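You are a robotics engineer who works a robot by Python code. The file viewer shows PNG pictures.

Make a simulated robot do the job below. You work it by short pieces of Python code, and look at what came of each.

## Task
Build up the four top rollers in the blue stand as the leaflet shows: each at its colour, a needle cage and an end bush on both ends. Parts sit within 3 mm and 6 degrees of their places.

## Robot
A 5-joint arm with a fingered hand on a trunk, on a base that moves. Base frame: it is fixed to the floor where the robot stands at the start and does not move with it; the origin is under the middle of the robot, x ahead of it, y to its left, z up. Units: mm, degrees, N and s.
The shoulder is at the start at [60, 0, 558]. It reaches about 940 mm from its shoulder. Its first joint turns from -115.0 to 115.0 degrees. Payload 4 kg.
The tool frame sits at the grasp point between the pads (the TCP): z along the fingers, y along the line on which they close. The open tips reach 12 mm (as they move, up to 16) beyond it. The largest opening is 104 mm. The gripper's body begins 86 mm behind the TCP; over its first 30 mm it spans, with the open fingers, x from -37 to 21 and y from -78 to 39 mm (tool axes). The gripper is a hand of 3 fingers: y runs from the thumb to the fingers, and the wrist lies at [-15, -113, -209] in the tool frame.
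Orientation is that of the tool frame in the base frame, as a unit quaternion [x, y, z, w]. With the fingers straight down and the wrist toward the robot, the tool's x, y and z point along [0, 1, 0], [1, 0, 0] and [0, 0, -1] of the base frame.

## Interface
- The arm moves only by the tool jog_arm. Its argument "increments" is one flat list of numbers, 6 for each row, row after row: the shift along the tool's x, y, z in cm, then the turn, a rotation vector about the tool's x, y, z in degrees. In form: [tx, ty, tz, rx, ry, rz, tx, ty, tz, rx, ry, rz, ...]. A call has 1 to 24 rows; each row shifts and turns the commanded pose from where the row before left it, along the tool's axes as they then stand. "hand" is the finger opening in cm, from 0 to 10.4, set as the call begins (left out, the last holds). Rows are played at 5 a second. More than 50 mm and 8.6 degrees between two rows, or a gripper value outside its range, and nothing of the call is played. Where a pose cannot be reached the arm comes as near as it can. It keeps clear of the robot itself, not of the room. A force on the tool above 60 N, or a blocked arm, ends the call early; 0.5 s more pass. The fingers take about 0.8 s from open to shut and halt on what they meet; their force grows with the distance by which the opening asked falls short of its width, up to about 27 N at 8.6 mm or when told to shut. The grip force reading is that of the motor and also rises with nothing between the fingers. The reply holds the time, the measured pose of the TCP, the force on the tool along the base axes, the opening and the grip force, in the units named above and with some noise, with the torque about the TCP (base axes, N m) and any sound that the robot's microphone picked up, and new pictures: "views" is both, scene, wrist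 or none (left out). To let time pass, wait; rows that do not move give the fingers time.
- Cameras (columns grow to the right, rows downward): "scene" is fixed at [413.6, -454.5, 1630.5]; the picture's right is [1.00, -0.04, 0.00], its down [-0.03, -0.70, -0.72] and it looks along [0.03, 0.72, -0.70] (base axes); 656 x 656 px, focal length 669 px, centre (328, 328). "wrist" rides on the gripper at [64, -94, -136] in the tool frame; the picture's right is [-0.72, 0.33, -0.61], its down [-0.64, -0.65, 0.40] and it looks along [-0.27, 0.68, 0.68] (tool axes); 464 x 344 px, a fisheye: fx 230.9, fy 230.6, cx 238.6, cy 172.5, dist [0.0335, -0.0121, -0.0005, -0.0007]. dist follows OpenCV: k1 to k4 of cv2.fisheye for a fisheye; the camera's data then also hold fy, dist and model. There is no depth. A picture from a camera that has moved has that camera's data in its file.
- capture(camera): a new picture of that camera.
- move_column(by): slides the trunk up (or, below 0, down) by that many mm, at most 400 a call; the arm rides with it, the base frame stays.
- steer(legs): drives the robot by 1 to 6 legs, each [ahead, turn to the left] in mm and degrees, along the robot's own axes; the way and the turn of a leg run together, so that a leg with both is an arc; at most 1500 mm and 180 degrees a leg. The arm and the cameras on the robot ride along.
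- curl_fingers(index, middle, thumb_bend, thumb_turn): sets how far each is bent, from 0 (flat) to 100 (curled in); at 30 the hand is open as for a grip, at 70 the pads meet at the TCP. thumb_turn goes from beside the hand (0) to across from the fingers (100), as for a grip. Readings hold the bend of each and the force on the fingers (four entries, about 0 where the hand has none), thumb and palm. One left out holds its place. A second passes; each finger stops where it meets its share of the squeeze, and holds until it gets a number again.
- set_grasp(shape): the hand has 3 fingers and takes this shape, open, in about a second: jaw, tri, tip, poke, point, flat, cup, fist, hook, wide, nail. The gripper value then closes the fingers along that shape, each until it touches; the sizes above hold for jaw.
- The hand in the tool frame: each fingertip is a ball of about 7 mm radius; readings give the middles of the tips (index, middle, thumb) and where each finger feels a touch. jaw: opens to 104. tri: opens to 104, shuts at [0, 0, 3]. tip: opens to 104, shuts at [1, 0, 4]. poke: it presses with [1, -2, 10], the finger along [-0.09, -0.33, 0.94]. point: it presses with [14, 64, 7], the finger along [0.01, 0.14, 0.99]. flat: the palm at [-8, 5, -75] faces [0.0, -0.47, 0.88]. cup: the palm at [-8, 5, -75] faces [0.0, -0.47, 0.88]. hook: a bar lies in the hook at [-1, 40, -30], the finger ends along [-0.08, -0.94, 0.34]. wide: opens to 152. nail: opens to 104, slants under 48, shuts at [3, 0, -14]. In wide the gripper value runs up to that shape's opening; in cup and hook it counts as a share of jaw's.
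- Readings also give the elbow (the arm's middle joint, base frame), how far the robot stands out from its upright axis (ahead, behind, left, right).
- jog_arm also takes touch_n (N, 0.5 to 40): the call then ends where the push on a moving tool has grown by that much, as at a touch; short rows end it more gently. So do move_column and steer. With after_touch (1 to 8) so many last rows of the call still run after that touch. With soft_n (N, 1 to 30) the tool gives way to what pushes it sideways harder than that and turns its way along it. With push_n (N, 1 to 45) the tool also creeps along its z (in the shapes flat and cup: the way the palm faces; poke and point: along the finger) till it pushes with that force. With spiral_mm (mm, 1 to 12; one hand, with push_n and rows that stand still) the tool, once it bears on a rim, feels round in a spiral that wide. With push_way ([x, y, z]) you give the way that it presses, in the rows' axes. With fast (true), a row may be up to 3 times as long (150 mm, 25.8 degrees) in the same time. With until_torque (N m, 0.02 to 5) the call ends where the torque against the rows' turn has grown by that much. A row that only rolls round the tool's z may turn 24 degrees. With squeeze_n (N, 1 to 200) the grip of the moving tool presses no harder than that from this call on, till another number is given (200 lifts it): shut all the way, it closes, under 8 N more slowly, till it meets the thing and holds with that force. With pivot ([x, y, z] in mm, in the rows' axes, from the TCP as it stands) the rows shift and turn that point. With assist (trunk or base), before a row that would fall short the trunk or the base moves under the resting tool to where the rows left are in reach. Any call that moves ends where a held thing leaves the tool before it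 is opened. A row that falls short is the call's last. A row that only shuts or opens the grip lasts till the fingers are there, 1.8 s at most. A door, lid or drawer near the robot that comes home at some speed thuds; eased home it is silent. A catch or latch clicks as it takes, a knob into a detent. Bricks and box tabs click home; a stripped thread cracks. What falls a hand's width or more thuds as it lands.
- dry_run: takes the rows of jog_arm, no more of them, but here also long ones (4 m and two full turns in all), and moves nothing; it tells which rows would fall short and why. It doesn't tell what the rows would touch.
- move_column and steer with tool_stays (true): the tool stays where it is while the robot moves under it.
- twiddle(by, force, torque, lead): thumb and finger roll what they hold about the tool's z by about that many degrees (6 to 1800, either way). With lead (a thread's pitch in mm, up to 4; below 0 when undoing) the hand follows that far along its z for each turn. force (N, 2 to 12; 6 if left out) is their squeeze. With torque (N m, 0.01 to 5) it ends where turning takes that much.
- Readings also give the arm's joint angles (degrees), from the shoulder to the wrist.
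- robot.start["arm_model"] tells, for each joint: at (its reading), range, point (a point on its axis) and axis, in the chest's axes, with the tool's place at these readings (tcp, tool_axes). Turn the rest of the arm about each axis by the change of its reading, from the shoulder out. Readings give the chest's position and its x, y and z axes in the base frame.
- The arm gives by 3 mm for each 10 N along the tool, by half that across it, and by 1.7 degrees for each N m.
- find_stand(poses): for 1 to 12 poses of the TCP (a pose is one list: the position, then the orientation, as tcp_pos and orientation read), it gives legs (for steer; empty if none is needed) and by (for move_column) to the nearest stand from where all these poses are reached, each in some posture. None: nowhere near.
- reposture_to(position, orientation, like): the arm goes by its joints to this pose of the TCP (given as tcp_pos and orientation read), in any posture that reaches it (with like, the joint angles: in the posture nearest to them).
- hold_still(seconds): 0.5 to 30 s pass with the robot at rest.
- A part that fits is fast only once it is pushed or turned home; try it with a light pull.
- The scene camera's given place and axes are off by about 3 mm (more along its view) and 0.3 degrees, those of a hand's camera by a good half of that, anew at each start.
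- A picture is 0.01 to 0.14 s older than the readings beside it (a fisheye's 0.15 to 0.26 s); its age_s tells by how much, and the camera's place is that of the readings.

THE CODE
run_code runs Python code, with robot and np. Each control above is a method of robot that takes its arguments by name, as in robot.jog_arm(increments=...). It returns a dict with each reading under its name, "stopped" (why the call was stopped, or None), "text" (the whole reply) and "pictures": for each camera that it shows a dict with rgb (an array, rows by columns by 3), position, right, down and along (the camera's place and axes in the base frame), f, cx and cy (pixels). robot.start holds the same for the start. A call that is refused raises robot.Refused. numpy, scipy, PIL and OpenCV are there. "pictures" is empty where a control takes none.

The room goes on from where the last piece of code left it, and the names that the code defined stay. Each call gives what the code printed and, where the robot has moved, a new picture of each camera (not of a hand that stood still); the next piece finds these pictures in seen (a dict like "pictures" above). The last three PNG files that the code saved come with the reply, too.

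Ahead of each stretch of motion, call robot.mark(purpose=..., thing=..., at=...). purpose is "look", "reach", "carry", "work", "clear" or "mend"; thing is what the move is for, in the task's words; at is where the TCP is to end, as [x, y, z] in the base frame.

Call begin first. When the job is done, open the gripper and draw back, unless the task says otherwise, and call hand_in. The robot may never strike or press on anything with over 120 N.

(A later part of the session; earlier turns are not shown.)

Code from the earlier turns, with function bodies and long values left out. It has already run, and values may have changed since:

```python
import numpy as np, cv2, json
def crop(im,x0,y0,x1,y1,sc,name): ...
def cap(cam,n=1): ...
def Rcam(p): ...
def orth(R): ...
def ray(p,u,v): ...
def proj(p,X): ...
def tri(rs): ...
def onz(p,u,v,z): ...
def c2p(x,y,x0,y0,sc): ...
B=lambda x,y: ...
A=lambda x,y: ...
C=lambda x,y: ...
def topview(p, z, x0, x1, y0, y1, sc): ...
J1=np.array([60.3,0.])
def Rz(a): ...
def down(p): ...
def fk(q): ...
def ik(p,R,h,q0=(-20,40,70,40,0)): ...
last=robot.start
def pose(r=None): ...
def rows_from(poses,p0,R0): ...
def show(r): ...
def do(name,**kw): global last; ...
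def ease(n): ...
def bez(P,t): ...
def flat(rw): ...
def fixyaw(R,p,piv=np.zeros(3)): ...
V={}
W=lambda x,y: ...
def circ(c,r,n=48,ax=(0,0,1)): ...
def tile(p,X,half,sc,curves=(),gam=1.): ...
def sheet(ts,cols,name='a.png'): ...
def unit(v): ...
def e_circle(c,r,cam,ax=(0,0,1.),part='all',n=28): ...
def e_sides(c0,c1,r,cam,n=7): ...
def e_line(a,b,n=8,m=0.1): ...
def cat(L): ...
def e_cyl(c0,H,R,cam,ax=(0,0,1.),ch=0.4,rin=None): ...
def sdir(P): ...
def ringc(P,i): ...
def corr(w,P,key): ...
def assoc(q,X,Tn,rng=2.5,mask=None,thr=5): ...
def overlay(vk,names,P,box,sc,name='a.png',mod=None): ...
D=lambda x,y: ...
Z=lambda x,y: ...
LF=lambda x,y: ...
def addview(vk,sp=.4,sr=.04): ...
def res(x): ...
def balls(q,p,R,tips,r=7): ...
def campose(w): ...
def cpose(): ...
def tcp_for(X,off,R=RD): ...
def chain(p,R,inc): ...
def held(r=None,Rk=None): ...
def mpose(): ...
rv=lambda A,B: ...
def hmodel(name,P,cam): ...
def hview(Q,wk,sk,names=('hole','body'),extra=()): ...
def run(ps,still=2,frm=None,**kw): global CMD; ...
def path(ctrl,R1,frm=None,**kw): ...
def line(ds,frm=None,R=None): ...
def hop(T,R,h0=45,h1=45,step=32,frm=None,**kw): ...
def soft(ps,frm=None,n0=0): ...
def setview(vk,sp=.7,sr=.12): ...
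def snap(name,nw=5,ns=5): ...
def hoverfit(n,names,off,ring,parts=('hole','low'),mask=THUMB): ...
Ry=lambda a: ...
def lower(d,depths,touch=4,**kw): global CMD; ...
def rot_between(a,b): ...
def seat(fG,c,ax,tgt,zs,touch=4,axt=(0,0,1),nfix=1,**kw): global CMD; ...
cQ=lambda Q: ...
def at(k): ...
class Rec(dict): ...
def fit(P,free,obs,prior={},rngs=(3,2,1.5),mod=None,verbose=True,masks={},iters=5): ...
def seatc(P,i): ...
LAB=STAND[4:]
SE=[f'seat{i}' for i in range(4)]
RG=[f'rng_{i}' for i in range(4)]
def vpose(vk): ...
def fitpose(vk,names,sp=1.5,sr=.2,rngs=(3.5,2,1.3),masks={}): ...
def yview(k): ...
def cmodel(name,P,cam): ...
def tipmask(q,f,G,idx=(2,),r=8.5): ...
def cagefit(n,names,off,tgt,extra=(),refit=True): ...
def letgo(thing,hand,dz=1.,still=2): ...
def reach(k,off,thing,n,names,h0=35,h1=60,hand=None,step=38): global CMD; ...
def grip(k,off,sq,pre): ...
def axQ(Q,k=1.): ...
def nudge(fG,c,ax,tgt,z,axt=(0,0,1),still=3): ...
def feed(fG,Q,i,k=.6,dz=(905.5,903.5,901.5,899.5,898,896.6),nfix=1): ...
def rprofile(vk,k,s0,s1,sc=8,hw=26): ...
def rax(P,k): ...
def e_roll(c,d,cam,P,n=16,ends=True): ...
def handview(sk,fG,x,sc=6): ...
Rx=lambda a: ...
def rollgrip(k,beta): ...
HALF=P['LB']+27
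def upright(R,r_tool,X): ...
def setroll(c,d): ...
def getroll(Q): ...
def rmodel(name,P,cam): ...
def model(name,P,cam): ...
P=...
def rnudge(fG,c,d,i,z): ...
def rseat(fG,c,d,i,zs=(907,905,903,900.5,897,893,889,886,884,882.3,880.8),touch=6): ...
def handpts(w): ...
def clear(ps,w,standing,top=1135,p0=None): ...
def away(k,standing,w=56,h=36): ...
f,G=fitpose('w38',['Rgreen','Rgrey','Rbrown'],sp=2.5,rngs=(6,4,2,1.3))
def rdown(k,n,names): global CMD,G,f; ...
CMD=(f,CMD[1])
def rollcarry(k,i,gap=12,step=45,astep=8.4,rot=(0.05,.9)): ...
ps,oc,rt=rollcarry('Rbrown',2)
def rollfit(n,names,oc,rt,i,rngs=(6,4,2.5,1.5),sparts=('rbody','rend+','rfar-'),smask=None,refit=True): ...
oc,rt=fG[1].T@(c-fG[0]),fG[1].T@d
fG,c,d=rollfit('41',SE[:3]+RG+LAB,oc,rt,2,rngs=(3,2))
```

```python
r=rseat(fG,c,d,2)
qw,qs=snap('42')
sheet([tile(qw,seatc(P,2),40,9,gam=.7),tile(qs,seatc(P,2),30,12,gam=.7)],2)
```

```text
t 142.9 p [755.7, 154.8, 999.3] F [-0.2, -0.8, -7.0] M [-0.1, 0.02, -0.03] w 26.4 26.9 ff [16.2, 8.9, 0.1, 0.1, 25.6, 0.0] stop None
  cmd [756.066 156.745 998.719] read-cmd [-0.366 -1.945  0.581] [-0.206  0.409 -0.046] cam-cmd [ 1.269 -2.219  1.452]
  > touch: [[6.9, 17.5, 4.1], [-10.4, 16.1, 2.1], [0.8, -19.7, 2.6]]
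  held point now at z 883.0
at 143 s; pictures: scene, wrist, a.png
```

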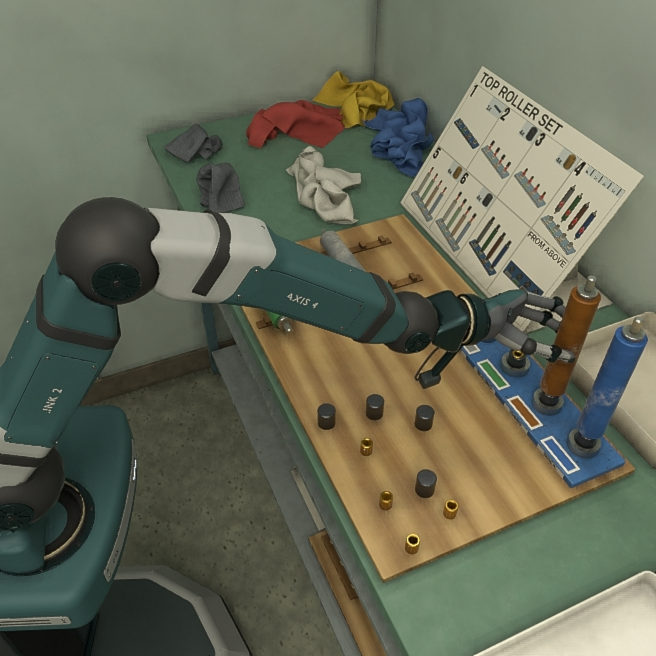

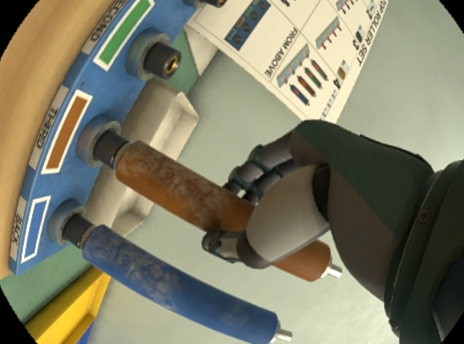

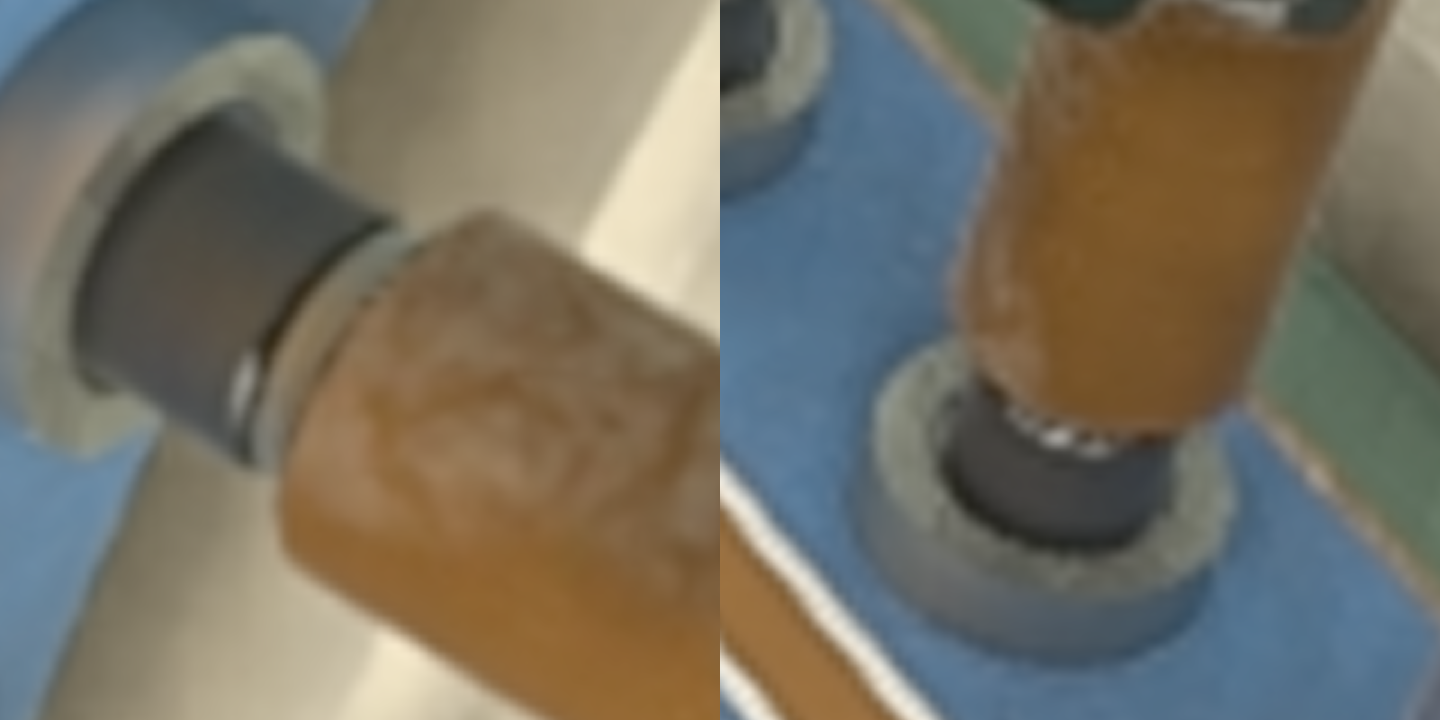

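```python
letgo('brown top roller',5.6,0,3); snap('43')
ps,Tg,Rg=away('Rgreen',[2,3])
t=robot.dry_run(increments=flat(rows_from(ps,*CMD)))['text']; print(t)
assert len(ps)<=21 and 'every row' in t and min(c_[0] for c_ in clear(ps,56,[2,3]))>=8
robot.mark(purpose='reach',thing='green top roller',at=Tg.tolist())
run(ps,still=3)
qw,qs=snap('44'); f,G=fitpose('w44',['Rgreen','Rgrey'],sp=2.5,rngs=(6,4,2,1.3)); print('fit-cmd',f-CMD[0],rv(G,CMD[1]),'read-fit',pose()[0]-f)
overlay('w44',['Rgreen','Rgrey'],P,(0,0,464,344),3,'a.png')
```

```text
t 145.0 p [756.2, 154.5, 998.5] F [-0.7, -0.3, -1.4] M [0.0, 0.03, 0.01] w 55.7 0.1 ff [0.0, 0.0, 0.0, 0.1, 0.0, 0.0] stop None
  cmd [756.066 156.745 998.719] read-cmd [ 0.134 -2.245 -0.219] [-0.33   0.367 -0.29 ] cam-cmd [ 1.    -2.909  0.95 ]
  > mean force: [-0.13, -0.09, -1.05]
21 [(9, 951), (13, 951), (23, 952), (39, 957), (59, 969), (83, 982), (110, 989), (137, 989), (166, 989), (195, 989), (224, 989), (254, 989), (282, 988), (307, 986), (327, 982), (346, 974), (364, 963), (378, 950), (389, 933), (395, 916), (398, 901)]
every row is in reach
fingertips at the last pose, as now bent (base frame): [[373.0, 434.0, 913.0], [377.0, 419.0, 908.0], [308.0, 402.0, 925.0]]
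t 149.9 p [340.9, 415.2, 921.0] F [0.6, -0.2, -0.8] M [-0.02, -0.01, -0.02] w 55.7 0.1 ff [0.0, 0.0, 0.0, 0.0, 0.0, 0.0] stop None
  cmd [341.525 416.514 922.453] read-cmd [-0.625 -1.314 -1.453] [-0.291  0.122  0.022] cam-cmd [-1.111 -1.494 -1.717]
  > mean force: [-0.14, -0.17, -0.05]
{'w44': (61, 0.22)}
fit-cmd [ 0.111 -1.059 -1.977] [-0.155  0.189 -0.089] read-fit [-0.736 -0.256  0.524]
at 150 s; pictures: scene, wrist, a.png
```

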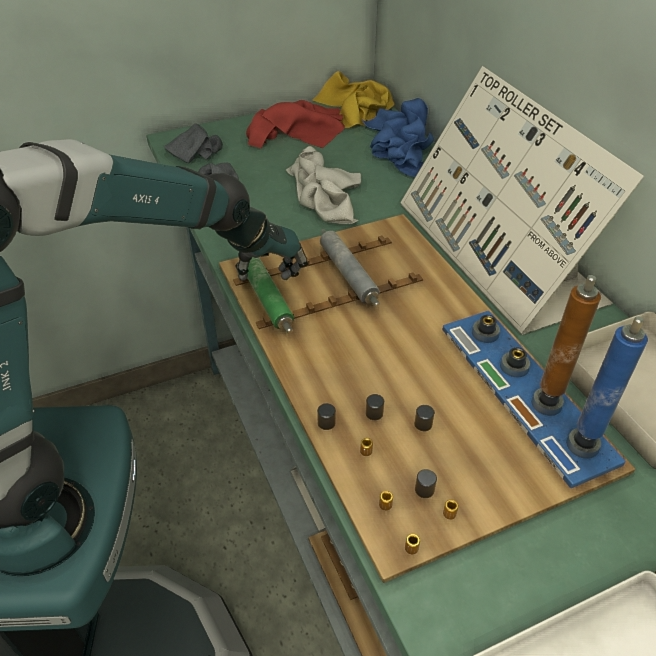

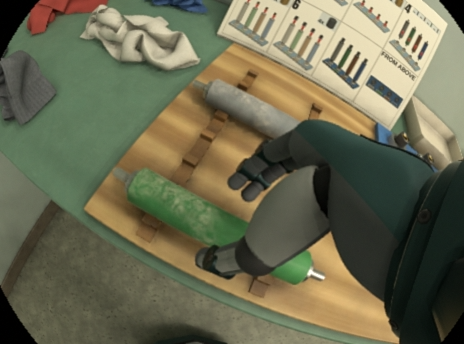

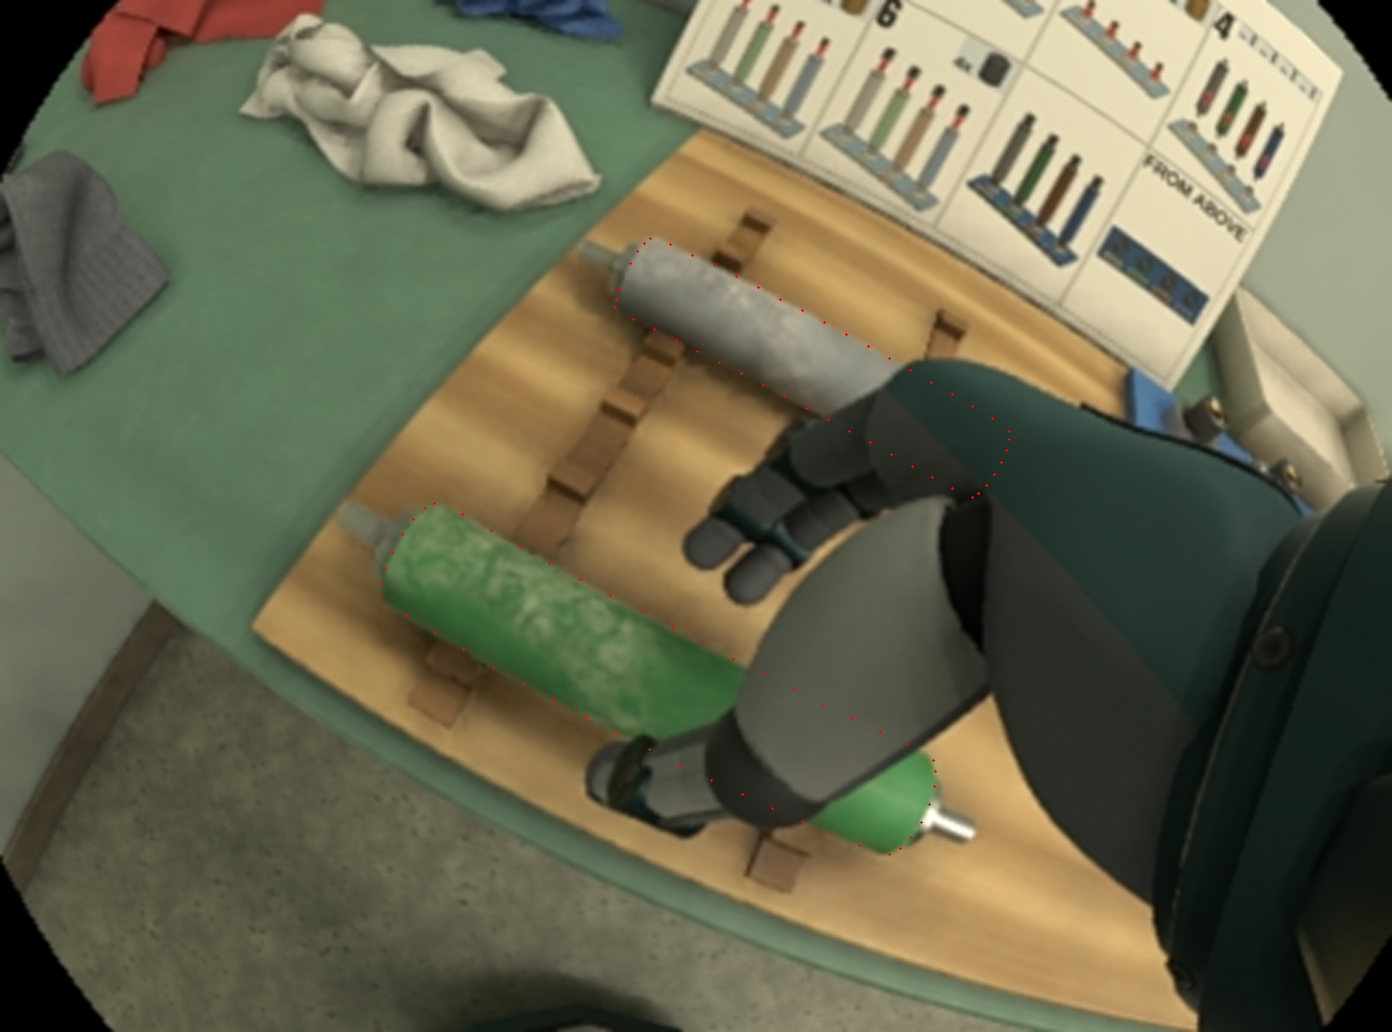

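```python
rdown('Rgreen','45',['Rgrey','Rgreen'])
o=G.T@(rax(P,'Rgreen')[0]-f); assert np.abs(o-[0,0,1.5]).max()<2.5
CMD=(f,CMD[1])
r=run([],still=5,hand=0,squeeze_n=200); print(last['fingertips'])
ps,oc,rt=rollcarry('Rgreen',1)
```

```text
[  0.245   0.94  -34.33 ]
t 151.8 p [344.3, 415.6, 886.8] F [0.7, 0.2, 0.2] M [0.0, 0.02, 0.01] w 49.6 0.0 ff [0.1, 0.0, 0.0, 0.1, 0.0, 0.0] stop None
  cmd [341.525 416.514 886.453] read-cmd [ 2.775 -0.914  0.347] [-0.286 -0.032 -0.095] cam-cmd [ 0.29  -1.042  1.867]
  > mean force: [0.21, 0.55, -0.32]
{'w45': (62, 0.21)}
fit-cmd [ 2.142 -0.74   0.513] [-0.159  0.072 -0.103] read-fit [ 0.633 -0.174 -0.166] roller in tool [ 0.11  -1.303  3.462]
t 153.8 p [344.1, 416.0, 887.3] F [0.7, 0.2, 3.1] M [0.06, 0.02, 0.06] w 27.3 27.0 ff [17.5, 7.3, 0.0, 0.0, 24.1, 0.1] stop None
  cmd [343.667 415.774 886.966] read-cmd [0.433 0.226 0.334] [-0.267 -0.057  0.062] cam-cmd [-0.764 -0.318  2.439]
  > mean force: [0.55, 0.18, 0.74]
  > touch: [[4.2, 15.5, 5.2], [-11.4, 14.7, 2.6], [-0.1, -19.9, 3.8]]
[[4.1, 18.9, 4.7], [-10.5, 19.6, 3.5], [-0.4, -24.7, 2.9]]
[344. 416. 901.] tip [296. 524. 895.] low 878 [-52.   8. 119.  21.  39.] 0.0 [402. 461.] (396, 872)
[344. 415. 919.] tip [293. 522. 910.] low 894 [-52.   6. 117.  24.  37.] 0.0 [399. 459.] (396, 888)
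[347. 414. 940.] tip [284. 514. 923.] low 908 [-52.   5. 114.  28.  29.] 0.0 [389. 450.] (398, 907)
[352. 410. 962.] tip [280. 501. 937.] low 924 [-52.   4. 112.  31.  21.] 0.0 [376. 439.] (400, 930)
[363. 404. 984.] tip [284. 485. 949.] low 939 [-51.   3. 109.  33.  12.] 0.0 [361. 424.] (396, 954)
[ 380.  394. 1003.] tip [296. 466. 959.] low 952 [-49.   2. 108.  34.   3.] 0.0 [341. 407.] (386, 977)
[ 401.  382. 1019.] tip [316. 445. 964.] low 960 [-47.   1. 106.  34.  -6.] 0.0 [320. 386.] (372, 997)
[ 424.  369. 1032.] tip [342. 423. 967.] low 966 [-45.   1. 106.  32. -15.] 0.0 [297. 365.] (353, 1012)
[ 450.  355. 1042.] tip [372. 402. 966.] low 969 [-42.   0. 106.  30. -23.] 0.0 [274. 343.] (330, 1023)
[ 477.  340. 1050.] tip [405. 381. 965.] low 971 [-40.   0. 106.  26. -30.] 0.0 [251. 321.] (301, 1031)
[ 505.  326. 1056.] tip [441. 361. 962.] low 972 [-37.   0. 106.  22. -37.] 0.0 [229. 299.] (272, 1038)
[ 532.  312. 1060.] tip [478. 342. 959.] low 972 [-35.   1. 106.  17. -44.] 0.0 [208. 279.] (239, 1043)
[ 560.  298. 1063.] tip [516. 323. 956.] low 972 [-33.   2. 107.  13. -50.] 0.0 [188. 259.] (207, 1047)
[ 587.  285. 1065.] tip [553. 304. 953.] low 972 [-30.   4. 107.   7. -56.] 0.0 [169. 241.] (177, 1050)
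[ 614.  273. 1066.] tip [590. 287. 950.] low 972 [-28.   6. 106.   2. -61.] 0.0 [151. 225.] (147, 1052)
[ 639.  262. 1065.] tip [625. 271. 948.] low 972 [-27.   8. 106.  -2. -66.] 0.0 [135. 211.] (120, 1052)
[ 662.  252. 1064.] tip [657. 255. 945.] low 971 [-25.  11. 105.  -7. -71.] 0.0 [122. 198.] (94, 1040)
[ 684.  244. 1061.] tip [687. 242. 942.] low 970 [-24.  14. 103. -11. -75.] 0.0 [110. 188.] (72, 1028)
[ 703.  238. 1056.] tip [706. 236. 938.] low 965 [-23.  17. 100. -10. -75.] 0.0 [ 94. 173.] (54, 1024)
[ 718.  234. 1048.] tip [721. 232. 929.] low 957 [-22.  19.  98. -11. -75.] 0.0 [ 83. 163.] (42, 1015)
[ 723.  233. 1035.] tip [726. 231. 917.] low 944 [-22.  21.  98. -12. -75.] 0.0 [ 80. 160.] (38, 1002)
21 every row is in reach
at 154 s; pictures: scene, wrist, a.png
```

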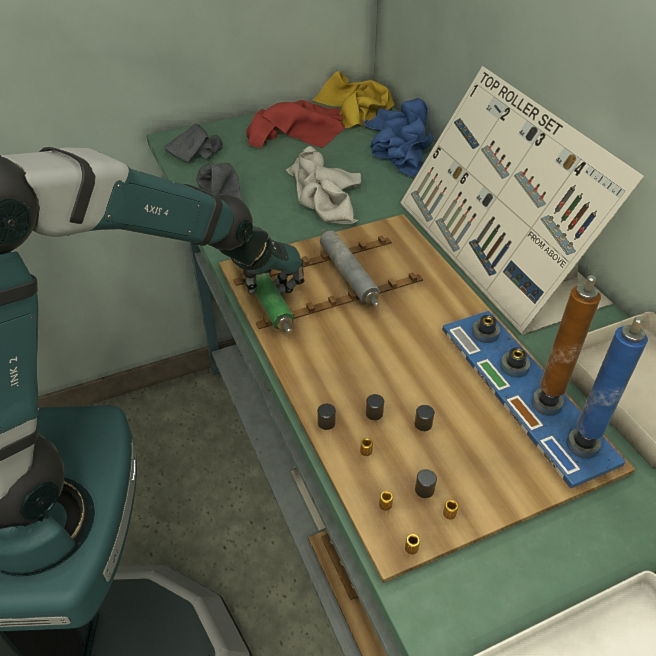

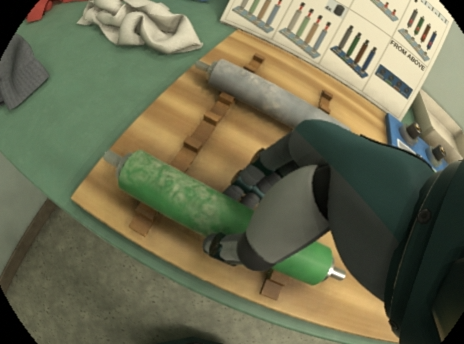

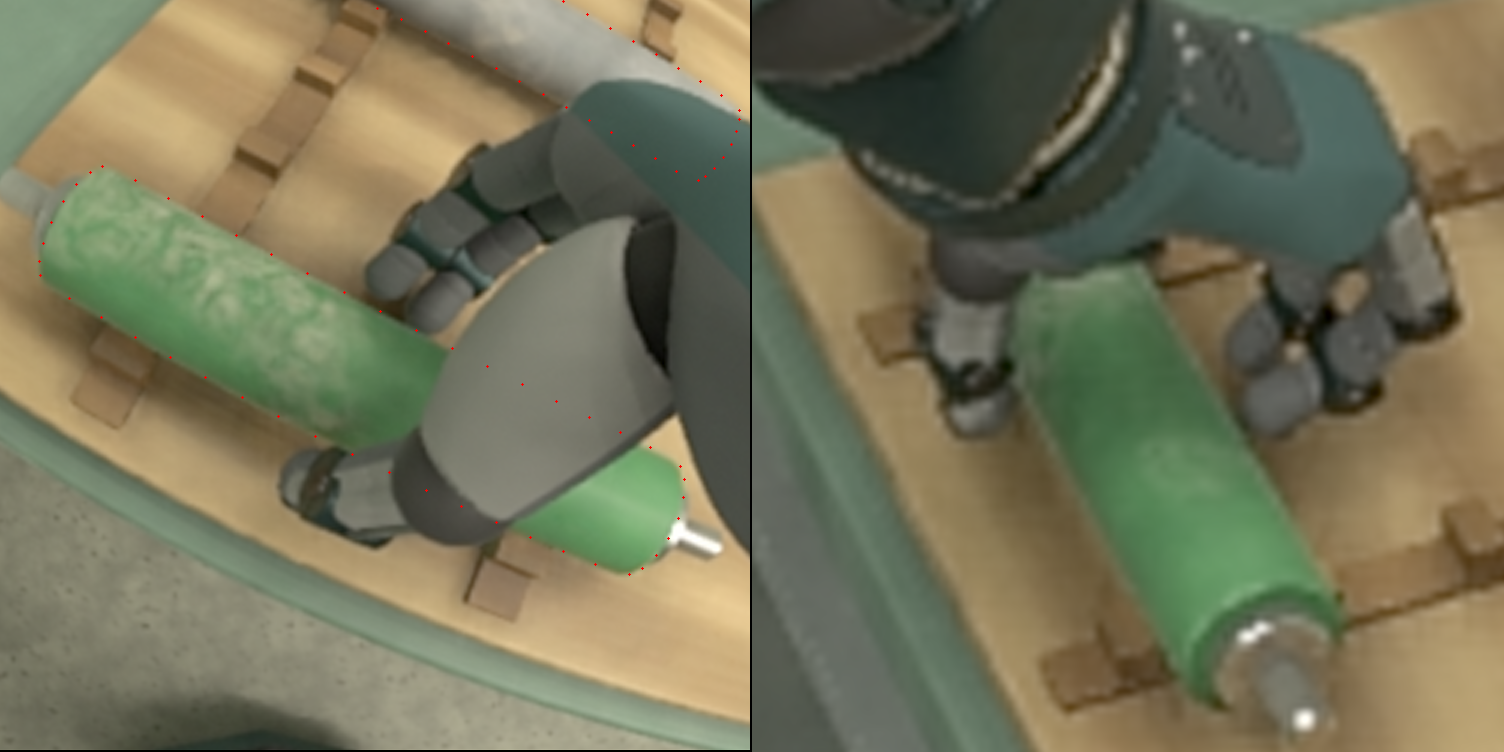

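```python
robot.mark(purpose='carry',thing='green top roller into the green place',at=(ps[-1][0]-[0,0,33]).tolist())
r=run(ps,still=3); print(last['fingertips'])
qw,qs=snap('46')
fG,c,d=rollfit('46',SE[:2]+RG+LAB,oc,rt,1)
```

```text
t 159.4 p [723.1, 232.5, 1034.1] F [-0.2, 0.1, -7.9] M [0.03, 0.04, 0.0] w 25.0 26.7 ff [16.4, 8.0, 0.0, 0.0, 24.7, 0.0] stop None
  cmd [ 723.404  233.447 1035.035] read-cmd [-0.304 -0.947 -0.935] [-0.101  0.133  0.02 ] cam-cmd [-0.105 -1.847 -0.555]
  > mean force: [-0.1, -0.1, -8.03]
  > touch: [[7.6, 14.8, 5.2], [-11.5, 15.3, 3.5], [1.1, -19.8, 2.3]]
[[7.7, 19.5, 4.1], [-10.8, 19.7, 3.6], [1.1, -25.1, 2.8]]
{'w46': (253, 0.16)}
fit-cmd [-0.064  0.731  0.02 ] [ 0.09  -0.014 -0.047] read-fit [-0.241 -1.678 -0.955]
{'w46': (81, 0.07), 's46': (88, 0.15)}
LB,RR 86.71 17.64 in tool [ 1.781 -2.869  4.872] [ 0.938 -0.018  0.345] was [ 2.108 -1.607  4.461] [ 0.927 -0.025  0.375]
tilt deg [ 1.635 -1.01 ] tip [722.887 232.393 916.713] target-tip [  3.246  -1.401 -12.197]
at 159 s; pictures: scene, wrist, a.png, b.png
```

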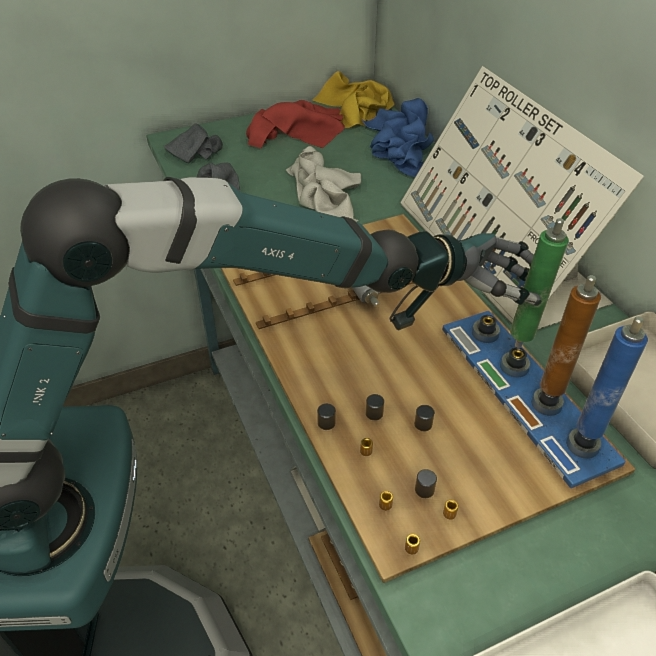

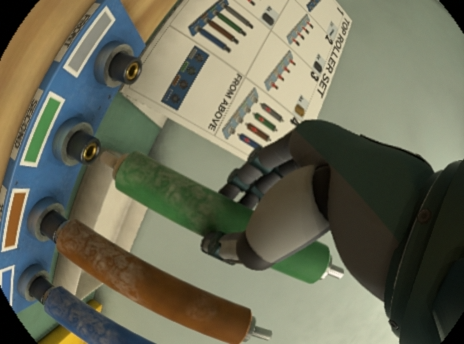

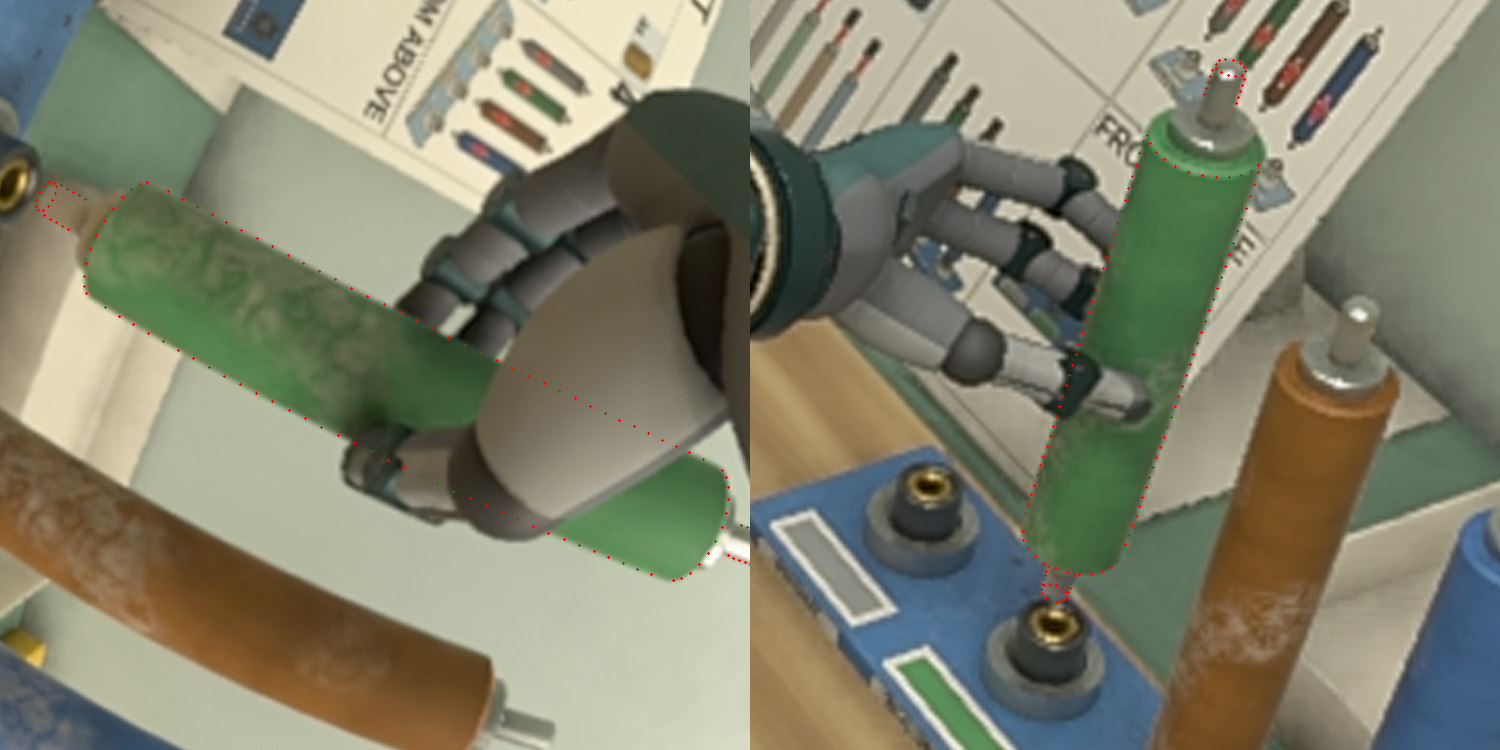

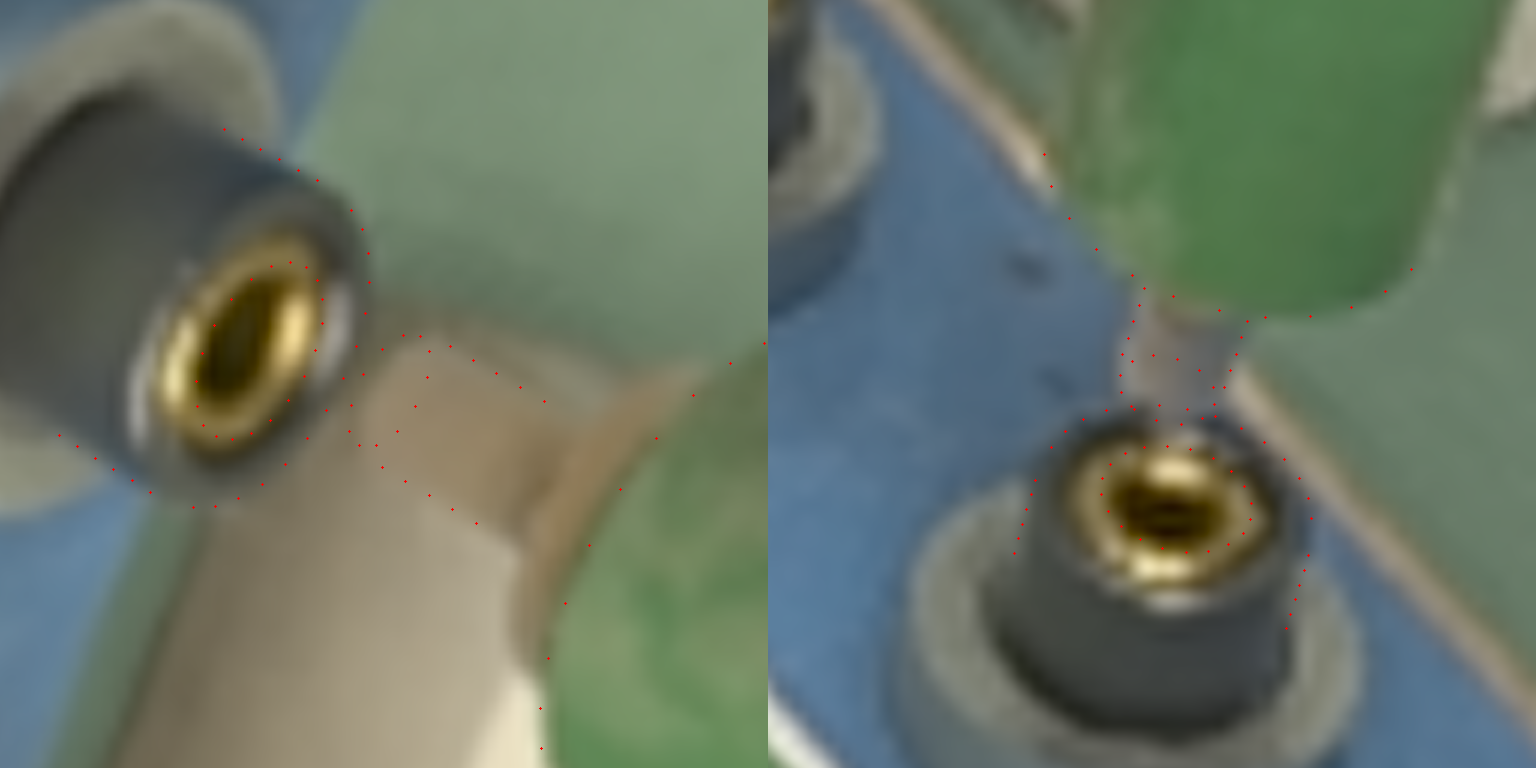

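```python
print([seatc(P,i)[:2] for i in range(2)])
P,sd=fit(P,[f's{i}{c}' for i in range(2) for c in 'xy'],{'s44':SE[:2],'s46':SE[:2],'w46':SE[:2],'w40':SE[1:2],'w41':SE[1:2],'w29':SE[1:2]},rngs=(1.5,1.2))
print([seatc(P,i)[:2] for i in range(2)])
oc,rt=fG[1].T@(c-fG[0]),fG[1].T@d
rnudge(fG,c,d,1,908)
qw,qs=snap('47')
fG,c,d=rollfit('47',SE[:2]+RG+LAB,oc,rt,1,rngs=(3,2))
```

```text
[array([696.859, 304.68 ]), array([726.133, 230.992])]
{'s44': (91, 0.31), 's46': (91, 0.21), 'w46': (92, 0.21), 'w40': (44, 0.21), 'w41': (46, 0.31), 'w29': (24, 0.38)}
[array([696.814, 304.828]), array([725.832, 230.873])]
t 160.8 p [722.3, 231.5, 1025.1] F [0.8, 0.4, -7.8] M [0.03, 0.03, 0.02] w 24.6 27.0 ff [17.9, 6.8, 0.2, 0.1, 25.2, 0.1] stop None
  cmd [ 722.866  234.713 1026.257] read-cmd [-0.566 -3.213 -1.157] [-0.522  0.055 -0.059] cam-cmd [-1.183 -2.998 -0.168]
  > mean force: [-0.19, -0.25, -8.38]
  > touch: [[6.6, 15.5, 5.6], [-11.3, 15.3, 4.2], [1.3, -21.3, 3.7]]
{'w47': (254, 0.16)}
fit-cmd [-1.97  -0.316  0.571] [-0.138 -0.019  0.014] read-fit [ 1.404 -2.896 -1.729]
{'w47': (83, 0.11), 's47': (87, 0.18)}
LB,RR 87.19 17.73 in tool [ 1.161 -2.39   5.873] [ 0.944 -0.007  0.331] was [ 1.781 -2.869  4.872] [ 0.938 -0.018  0.345]
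tilt deg [ 0.609 -0.757] tip [723.885 232.184 908.843] target-tip [ 1.948 -1.311 -4.327]
at 161 s; pictures: scene, wrist, a.png, b.png
```

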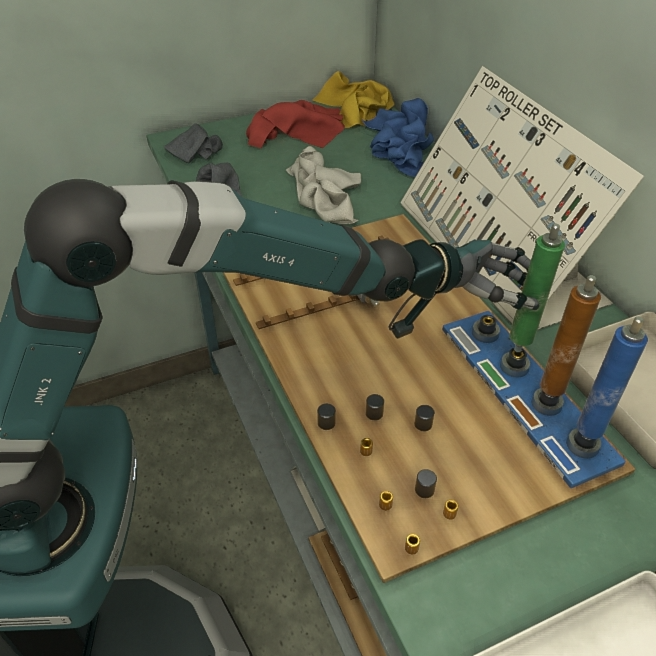

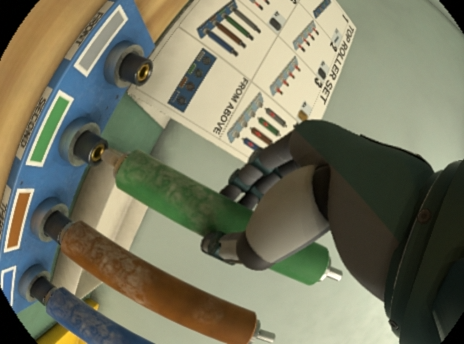

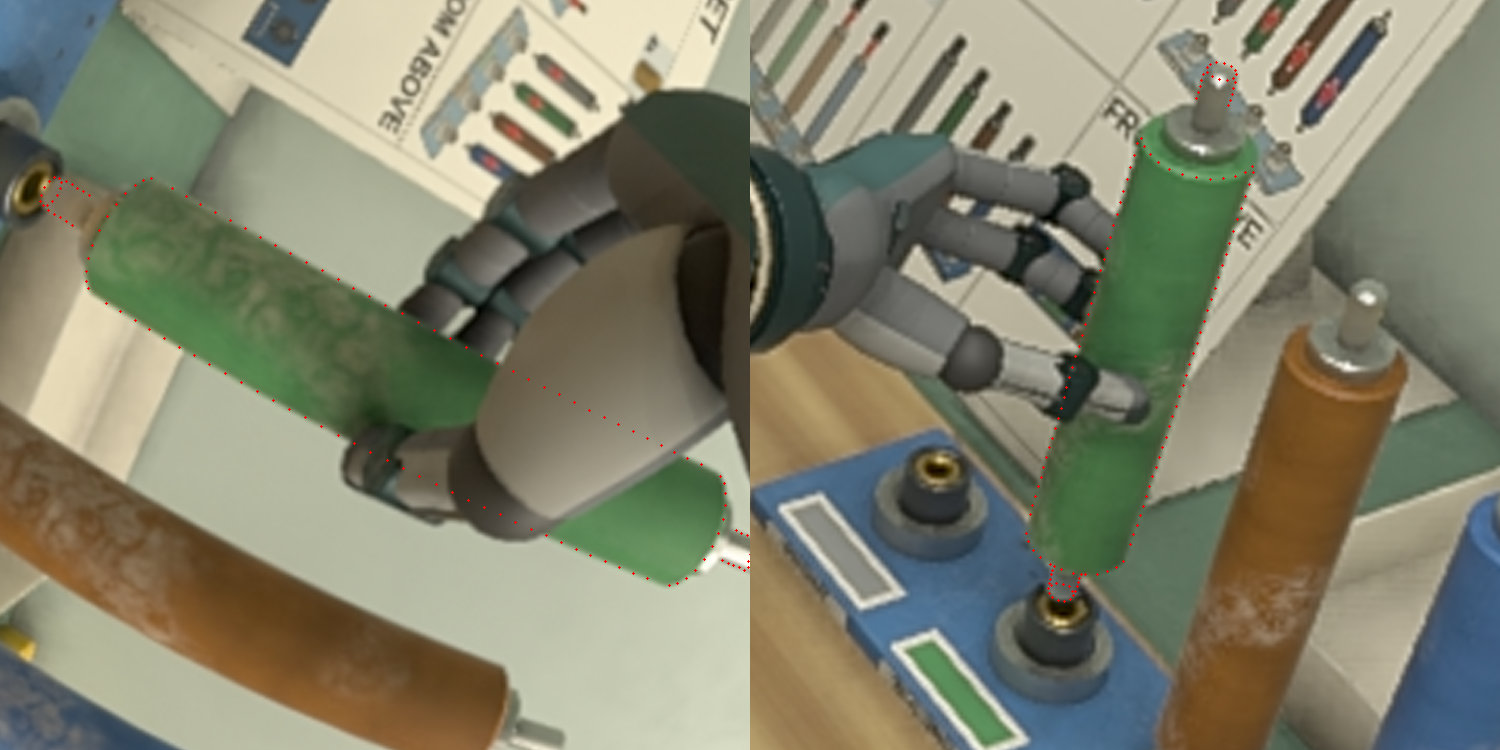

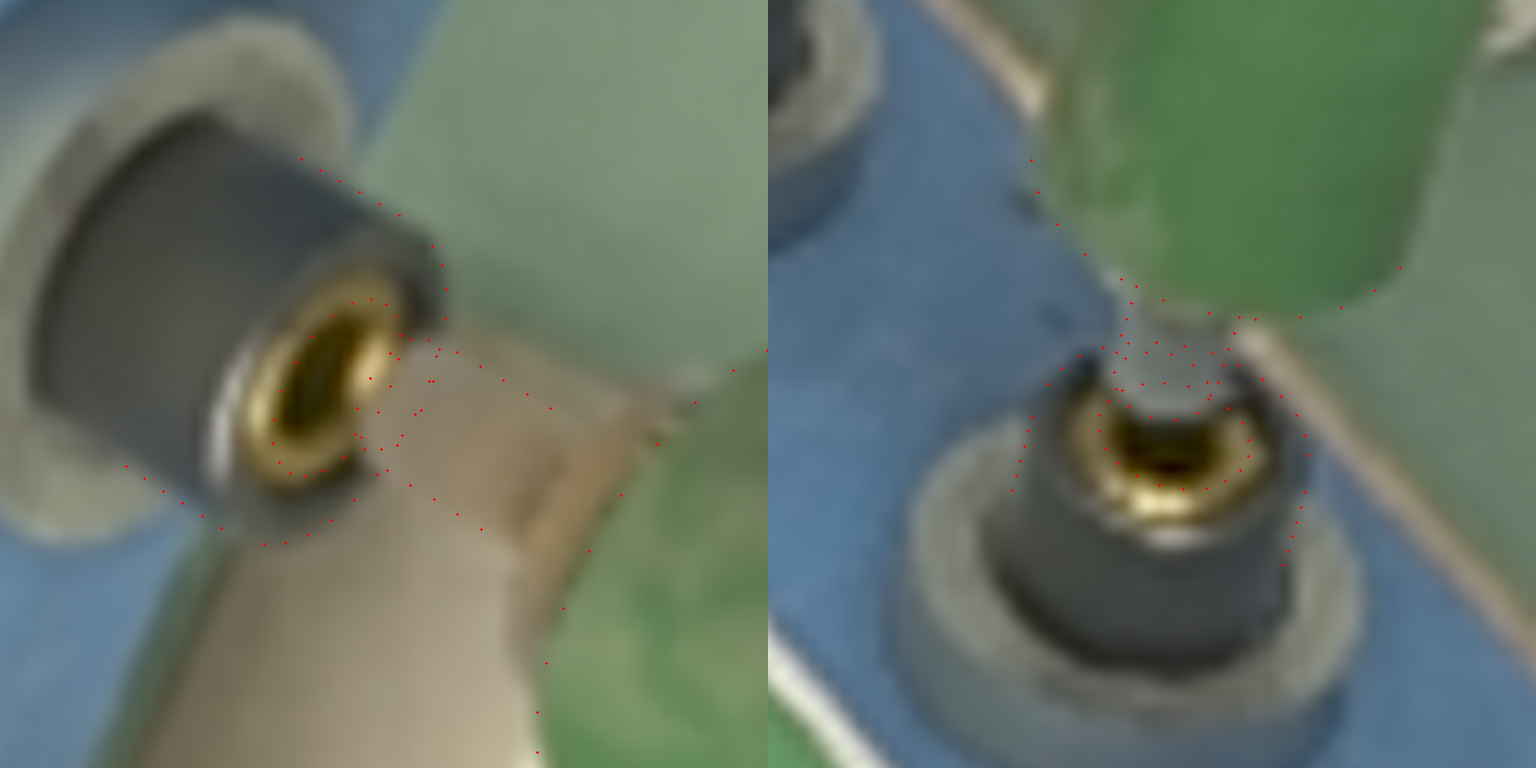

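```python
r=rseat(fG,c,d,1,zs=(907.5,906.3,904.5,902.5,900,896.5,892.5,889,886,884,882.3,880.6),touch=5)
qw,qs=snap('48')
sheet([tile(qw,seatc(P,1),40,9,gam=.7),tile(qs,seatc(P,1),30,12,gam=.7)],2)
```

```text
t 163.5 p [722.9, 233.7, 999.4] F [0.2, 0.5, -4.4] M [0.03, -0.02, 0.02] w 25.0 27.0 ff [18.4, 8.0, 0.1, 0.0, 26.3, 0.0] stop None
  cmd [721.568 234.617 998.508] read-cmd [ 1.332 -0.917  0.892] [-0.123  0.243 -0.013] cam-cmd [ 0.223 -1.104  1.395]
  > touch: [[6.6, 16.0, 5.2], [-10.2, 15.3, 4.7], [0.0, -19.8, 3.7]]
  held point now at z 883.2
at 163 s; pictures: scene, wrist, a.png
```

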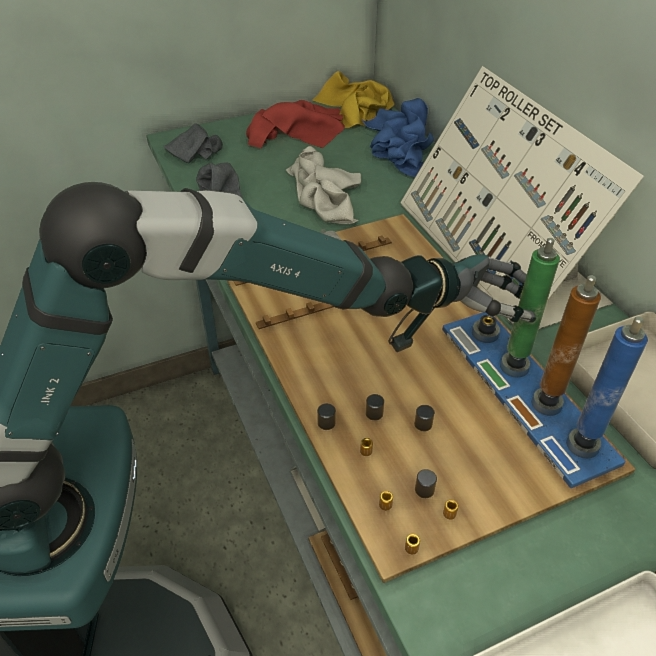

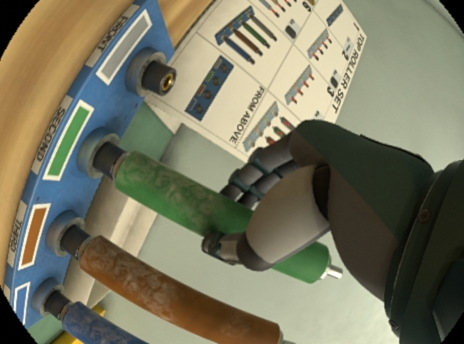

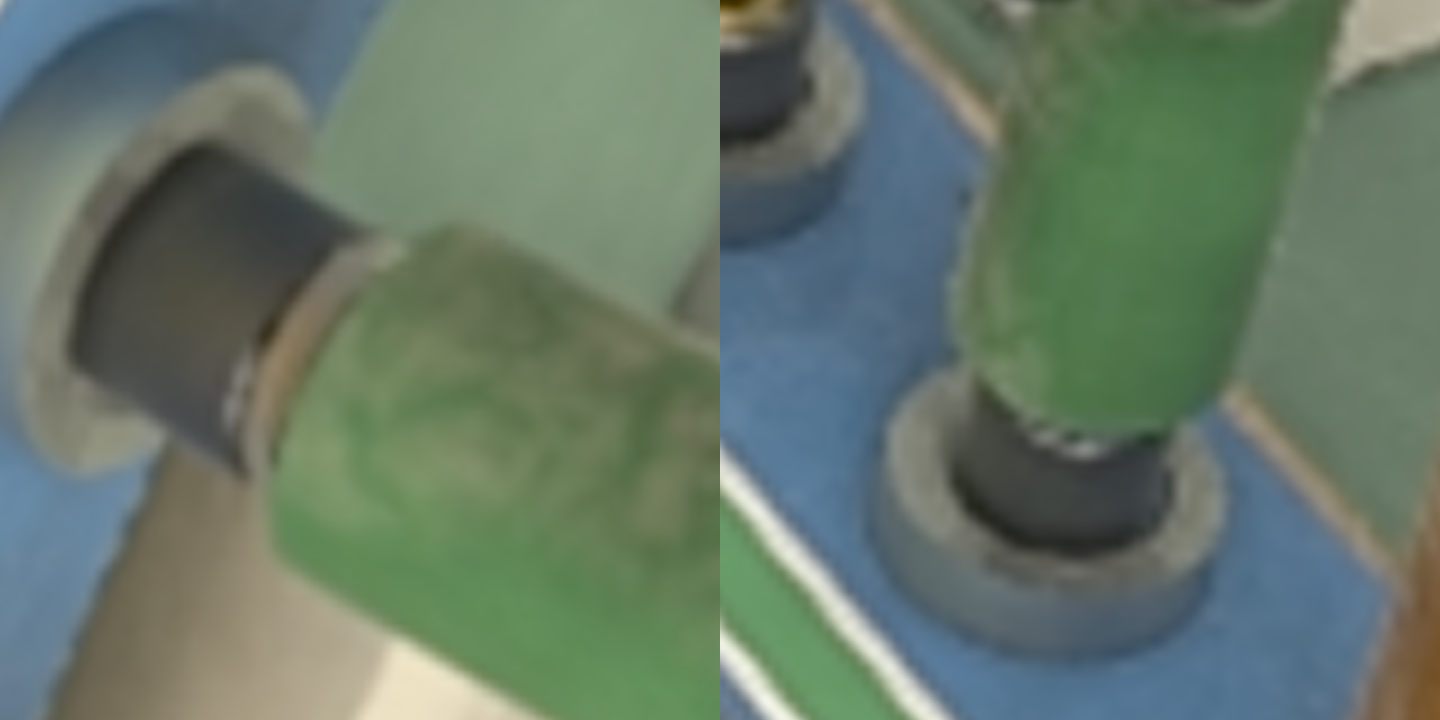

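```python
letgo('green top roller',5.8,0,3); snap('49')
ORo=np.array([-1.0,.3,1.4])
ps,Tg,Rg=away('Rgrey',[1,2,3],w=58)
t=robot.dry_run(increments=flat(rows_from(ps,*CMD)))['text']; print(t)
assert len(ps)<=24 and 'every row' in t and min(c_[0] for c_ in clear(ps,58,[1,2,3]))>=8
robot.mark(purpose='reach',thing='grey top roller',at=Tg.tolist())
run(ps,still=min(3,24-len(ps)))
if len(ps)>21: run([],still=2)
qw,qs=snap('50'); f,G=fitpose('w50',['Rgrey'],sp=2.,rngs=(6,4,2,1.3)); print('fit-cmd',f-CMD[0],rv(G,CMD[1]),'read-fit',pose()[0]-f)
overlay('w50',['Rgrey'],P,(0,0,464,344),3,'a.png')
```

```text
t 165.8 p [722.8, 233.5, 997.0] F [0.4, -0.5, 0.9] M [0.01, 0.03, 0.01] w 58.4 0.1 ff [0.0, 0.0, 0.0, 0.0, 0.1, 0.1] stop None
  cmd [721.568 234.617 998.508] read-cmd [ 1.232 -1.117 -1.508] [-0.216  0.256 -0.079] cam-cmd [ 1.899 -2.21   0.271]
  > mean force: [0.06, 0.05, -0.32]
20 [(9, 961), (13, 961), (20, 962), (32, 967), (48, 978), (65, 988), (85, 988), (107, 988), (129, 989), (152, 989), (176, 989), (200, 988), (216, 986), (229, 981), (237, 972), (244, 959), (250, 943), (252, 927), (251, 912), (251, 901)]
every row is in reach
fingertips at the last pose, as now bent (base frame): [[519.0, 493.0, 912.0], [523.0, 477.0, 908.0], [453.0, 460.0, 925.0]]
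t 170.5 p [488.7, 473.8, 921.1] F [0.3, 0.4, -0.3] M [0.02, -0.01, -0.01] w 58.4 0.1 ff [0.0, 0.0, 0.0, 0.0, 0.0, 0.1] stop None
  cmd [486.213 474.102 921.663] read-cmd [ 2.487 -0.302 -0.563] [-0.449  0.11   0.047] cam-cmd [ 1.566 -2.151  0.58 ]
  > mean force: [0.14, -0.2, -0.01]
{'w50': (37, 0.23)}
fit-cmd [ 2.409 -0.862  0.133] [-0.052 -0.086  0.022] read-fit [ 0.078  0.56  -0.696]
at 171 s; pictures: scene, wrist, a.png
```

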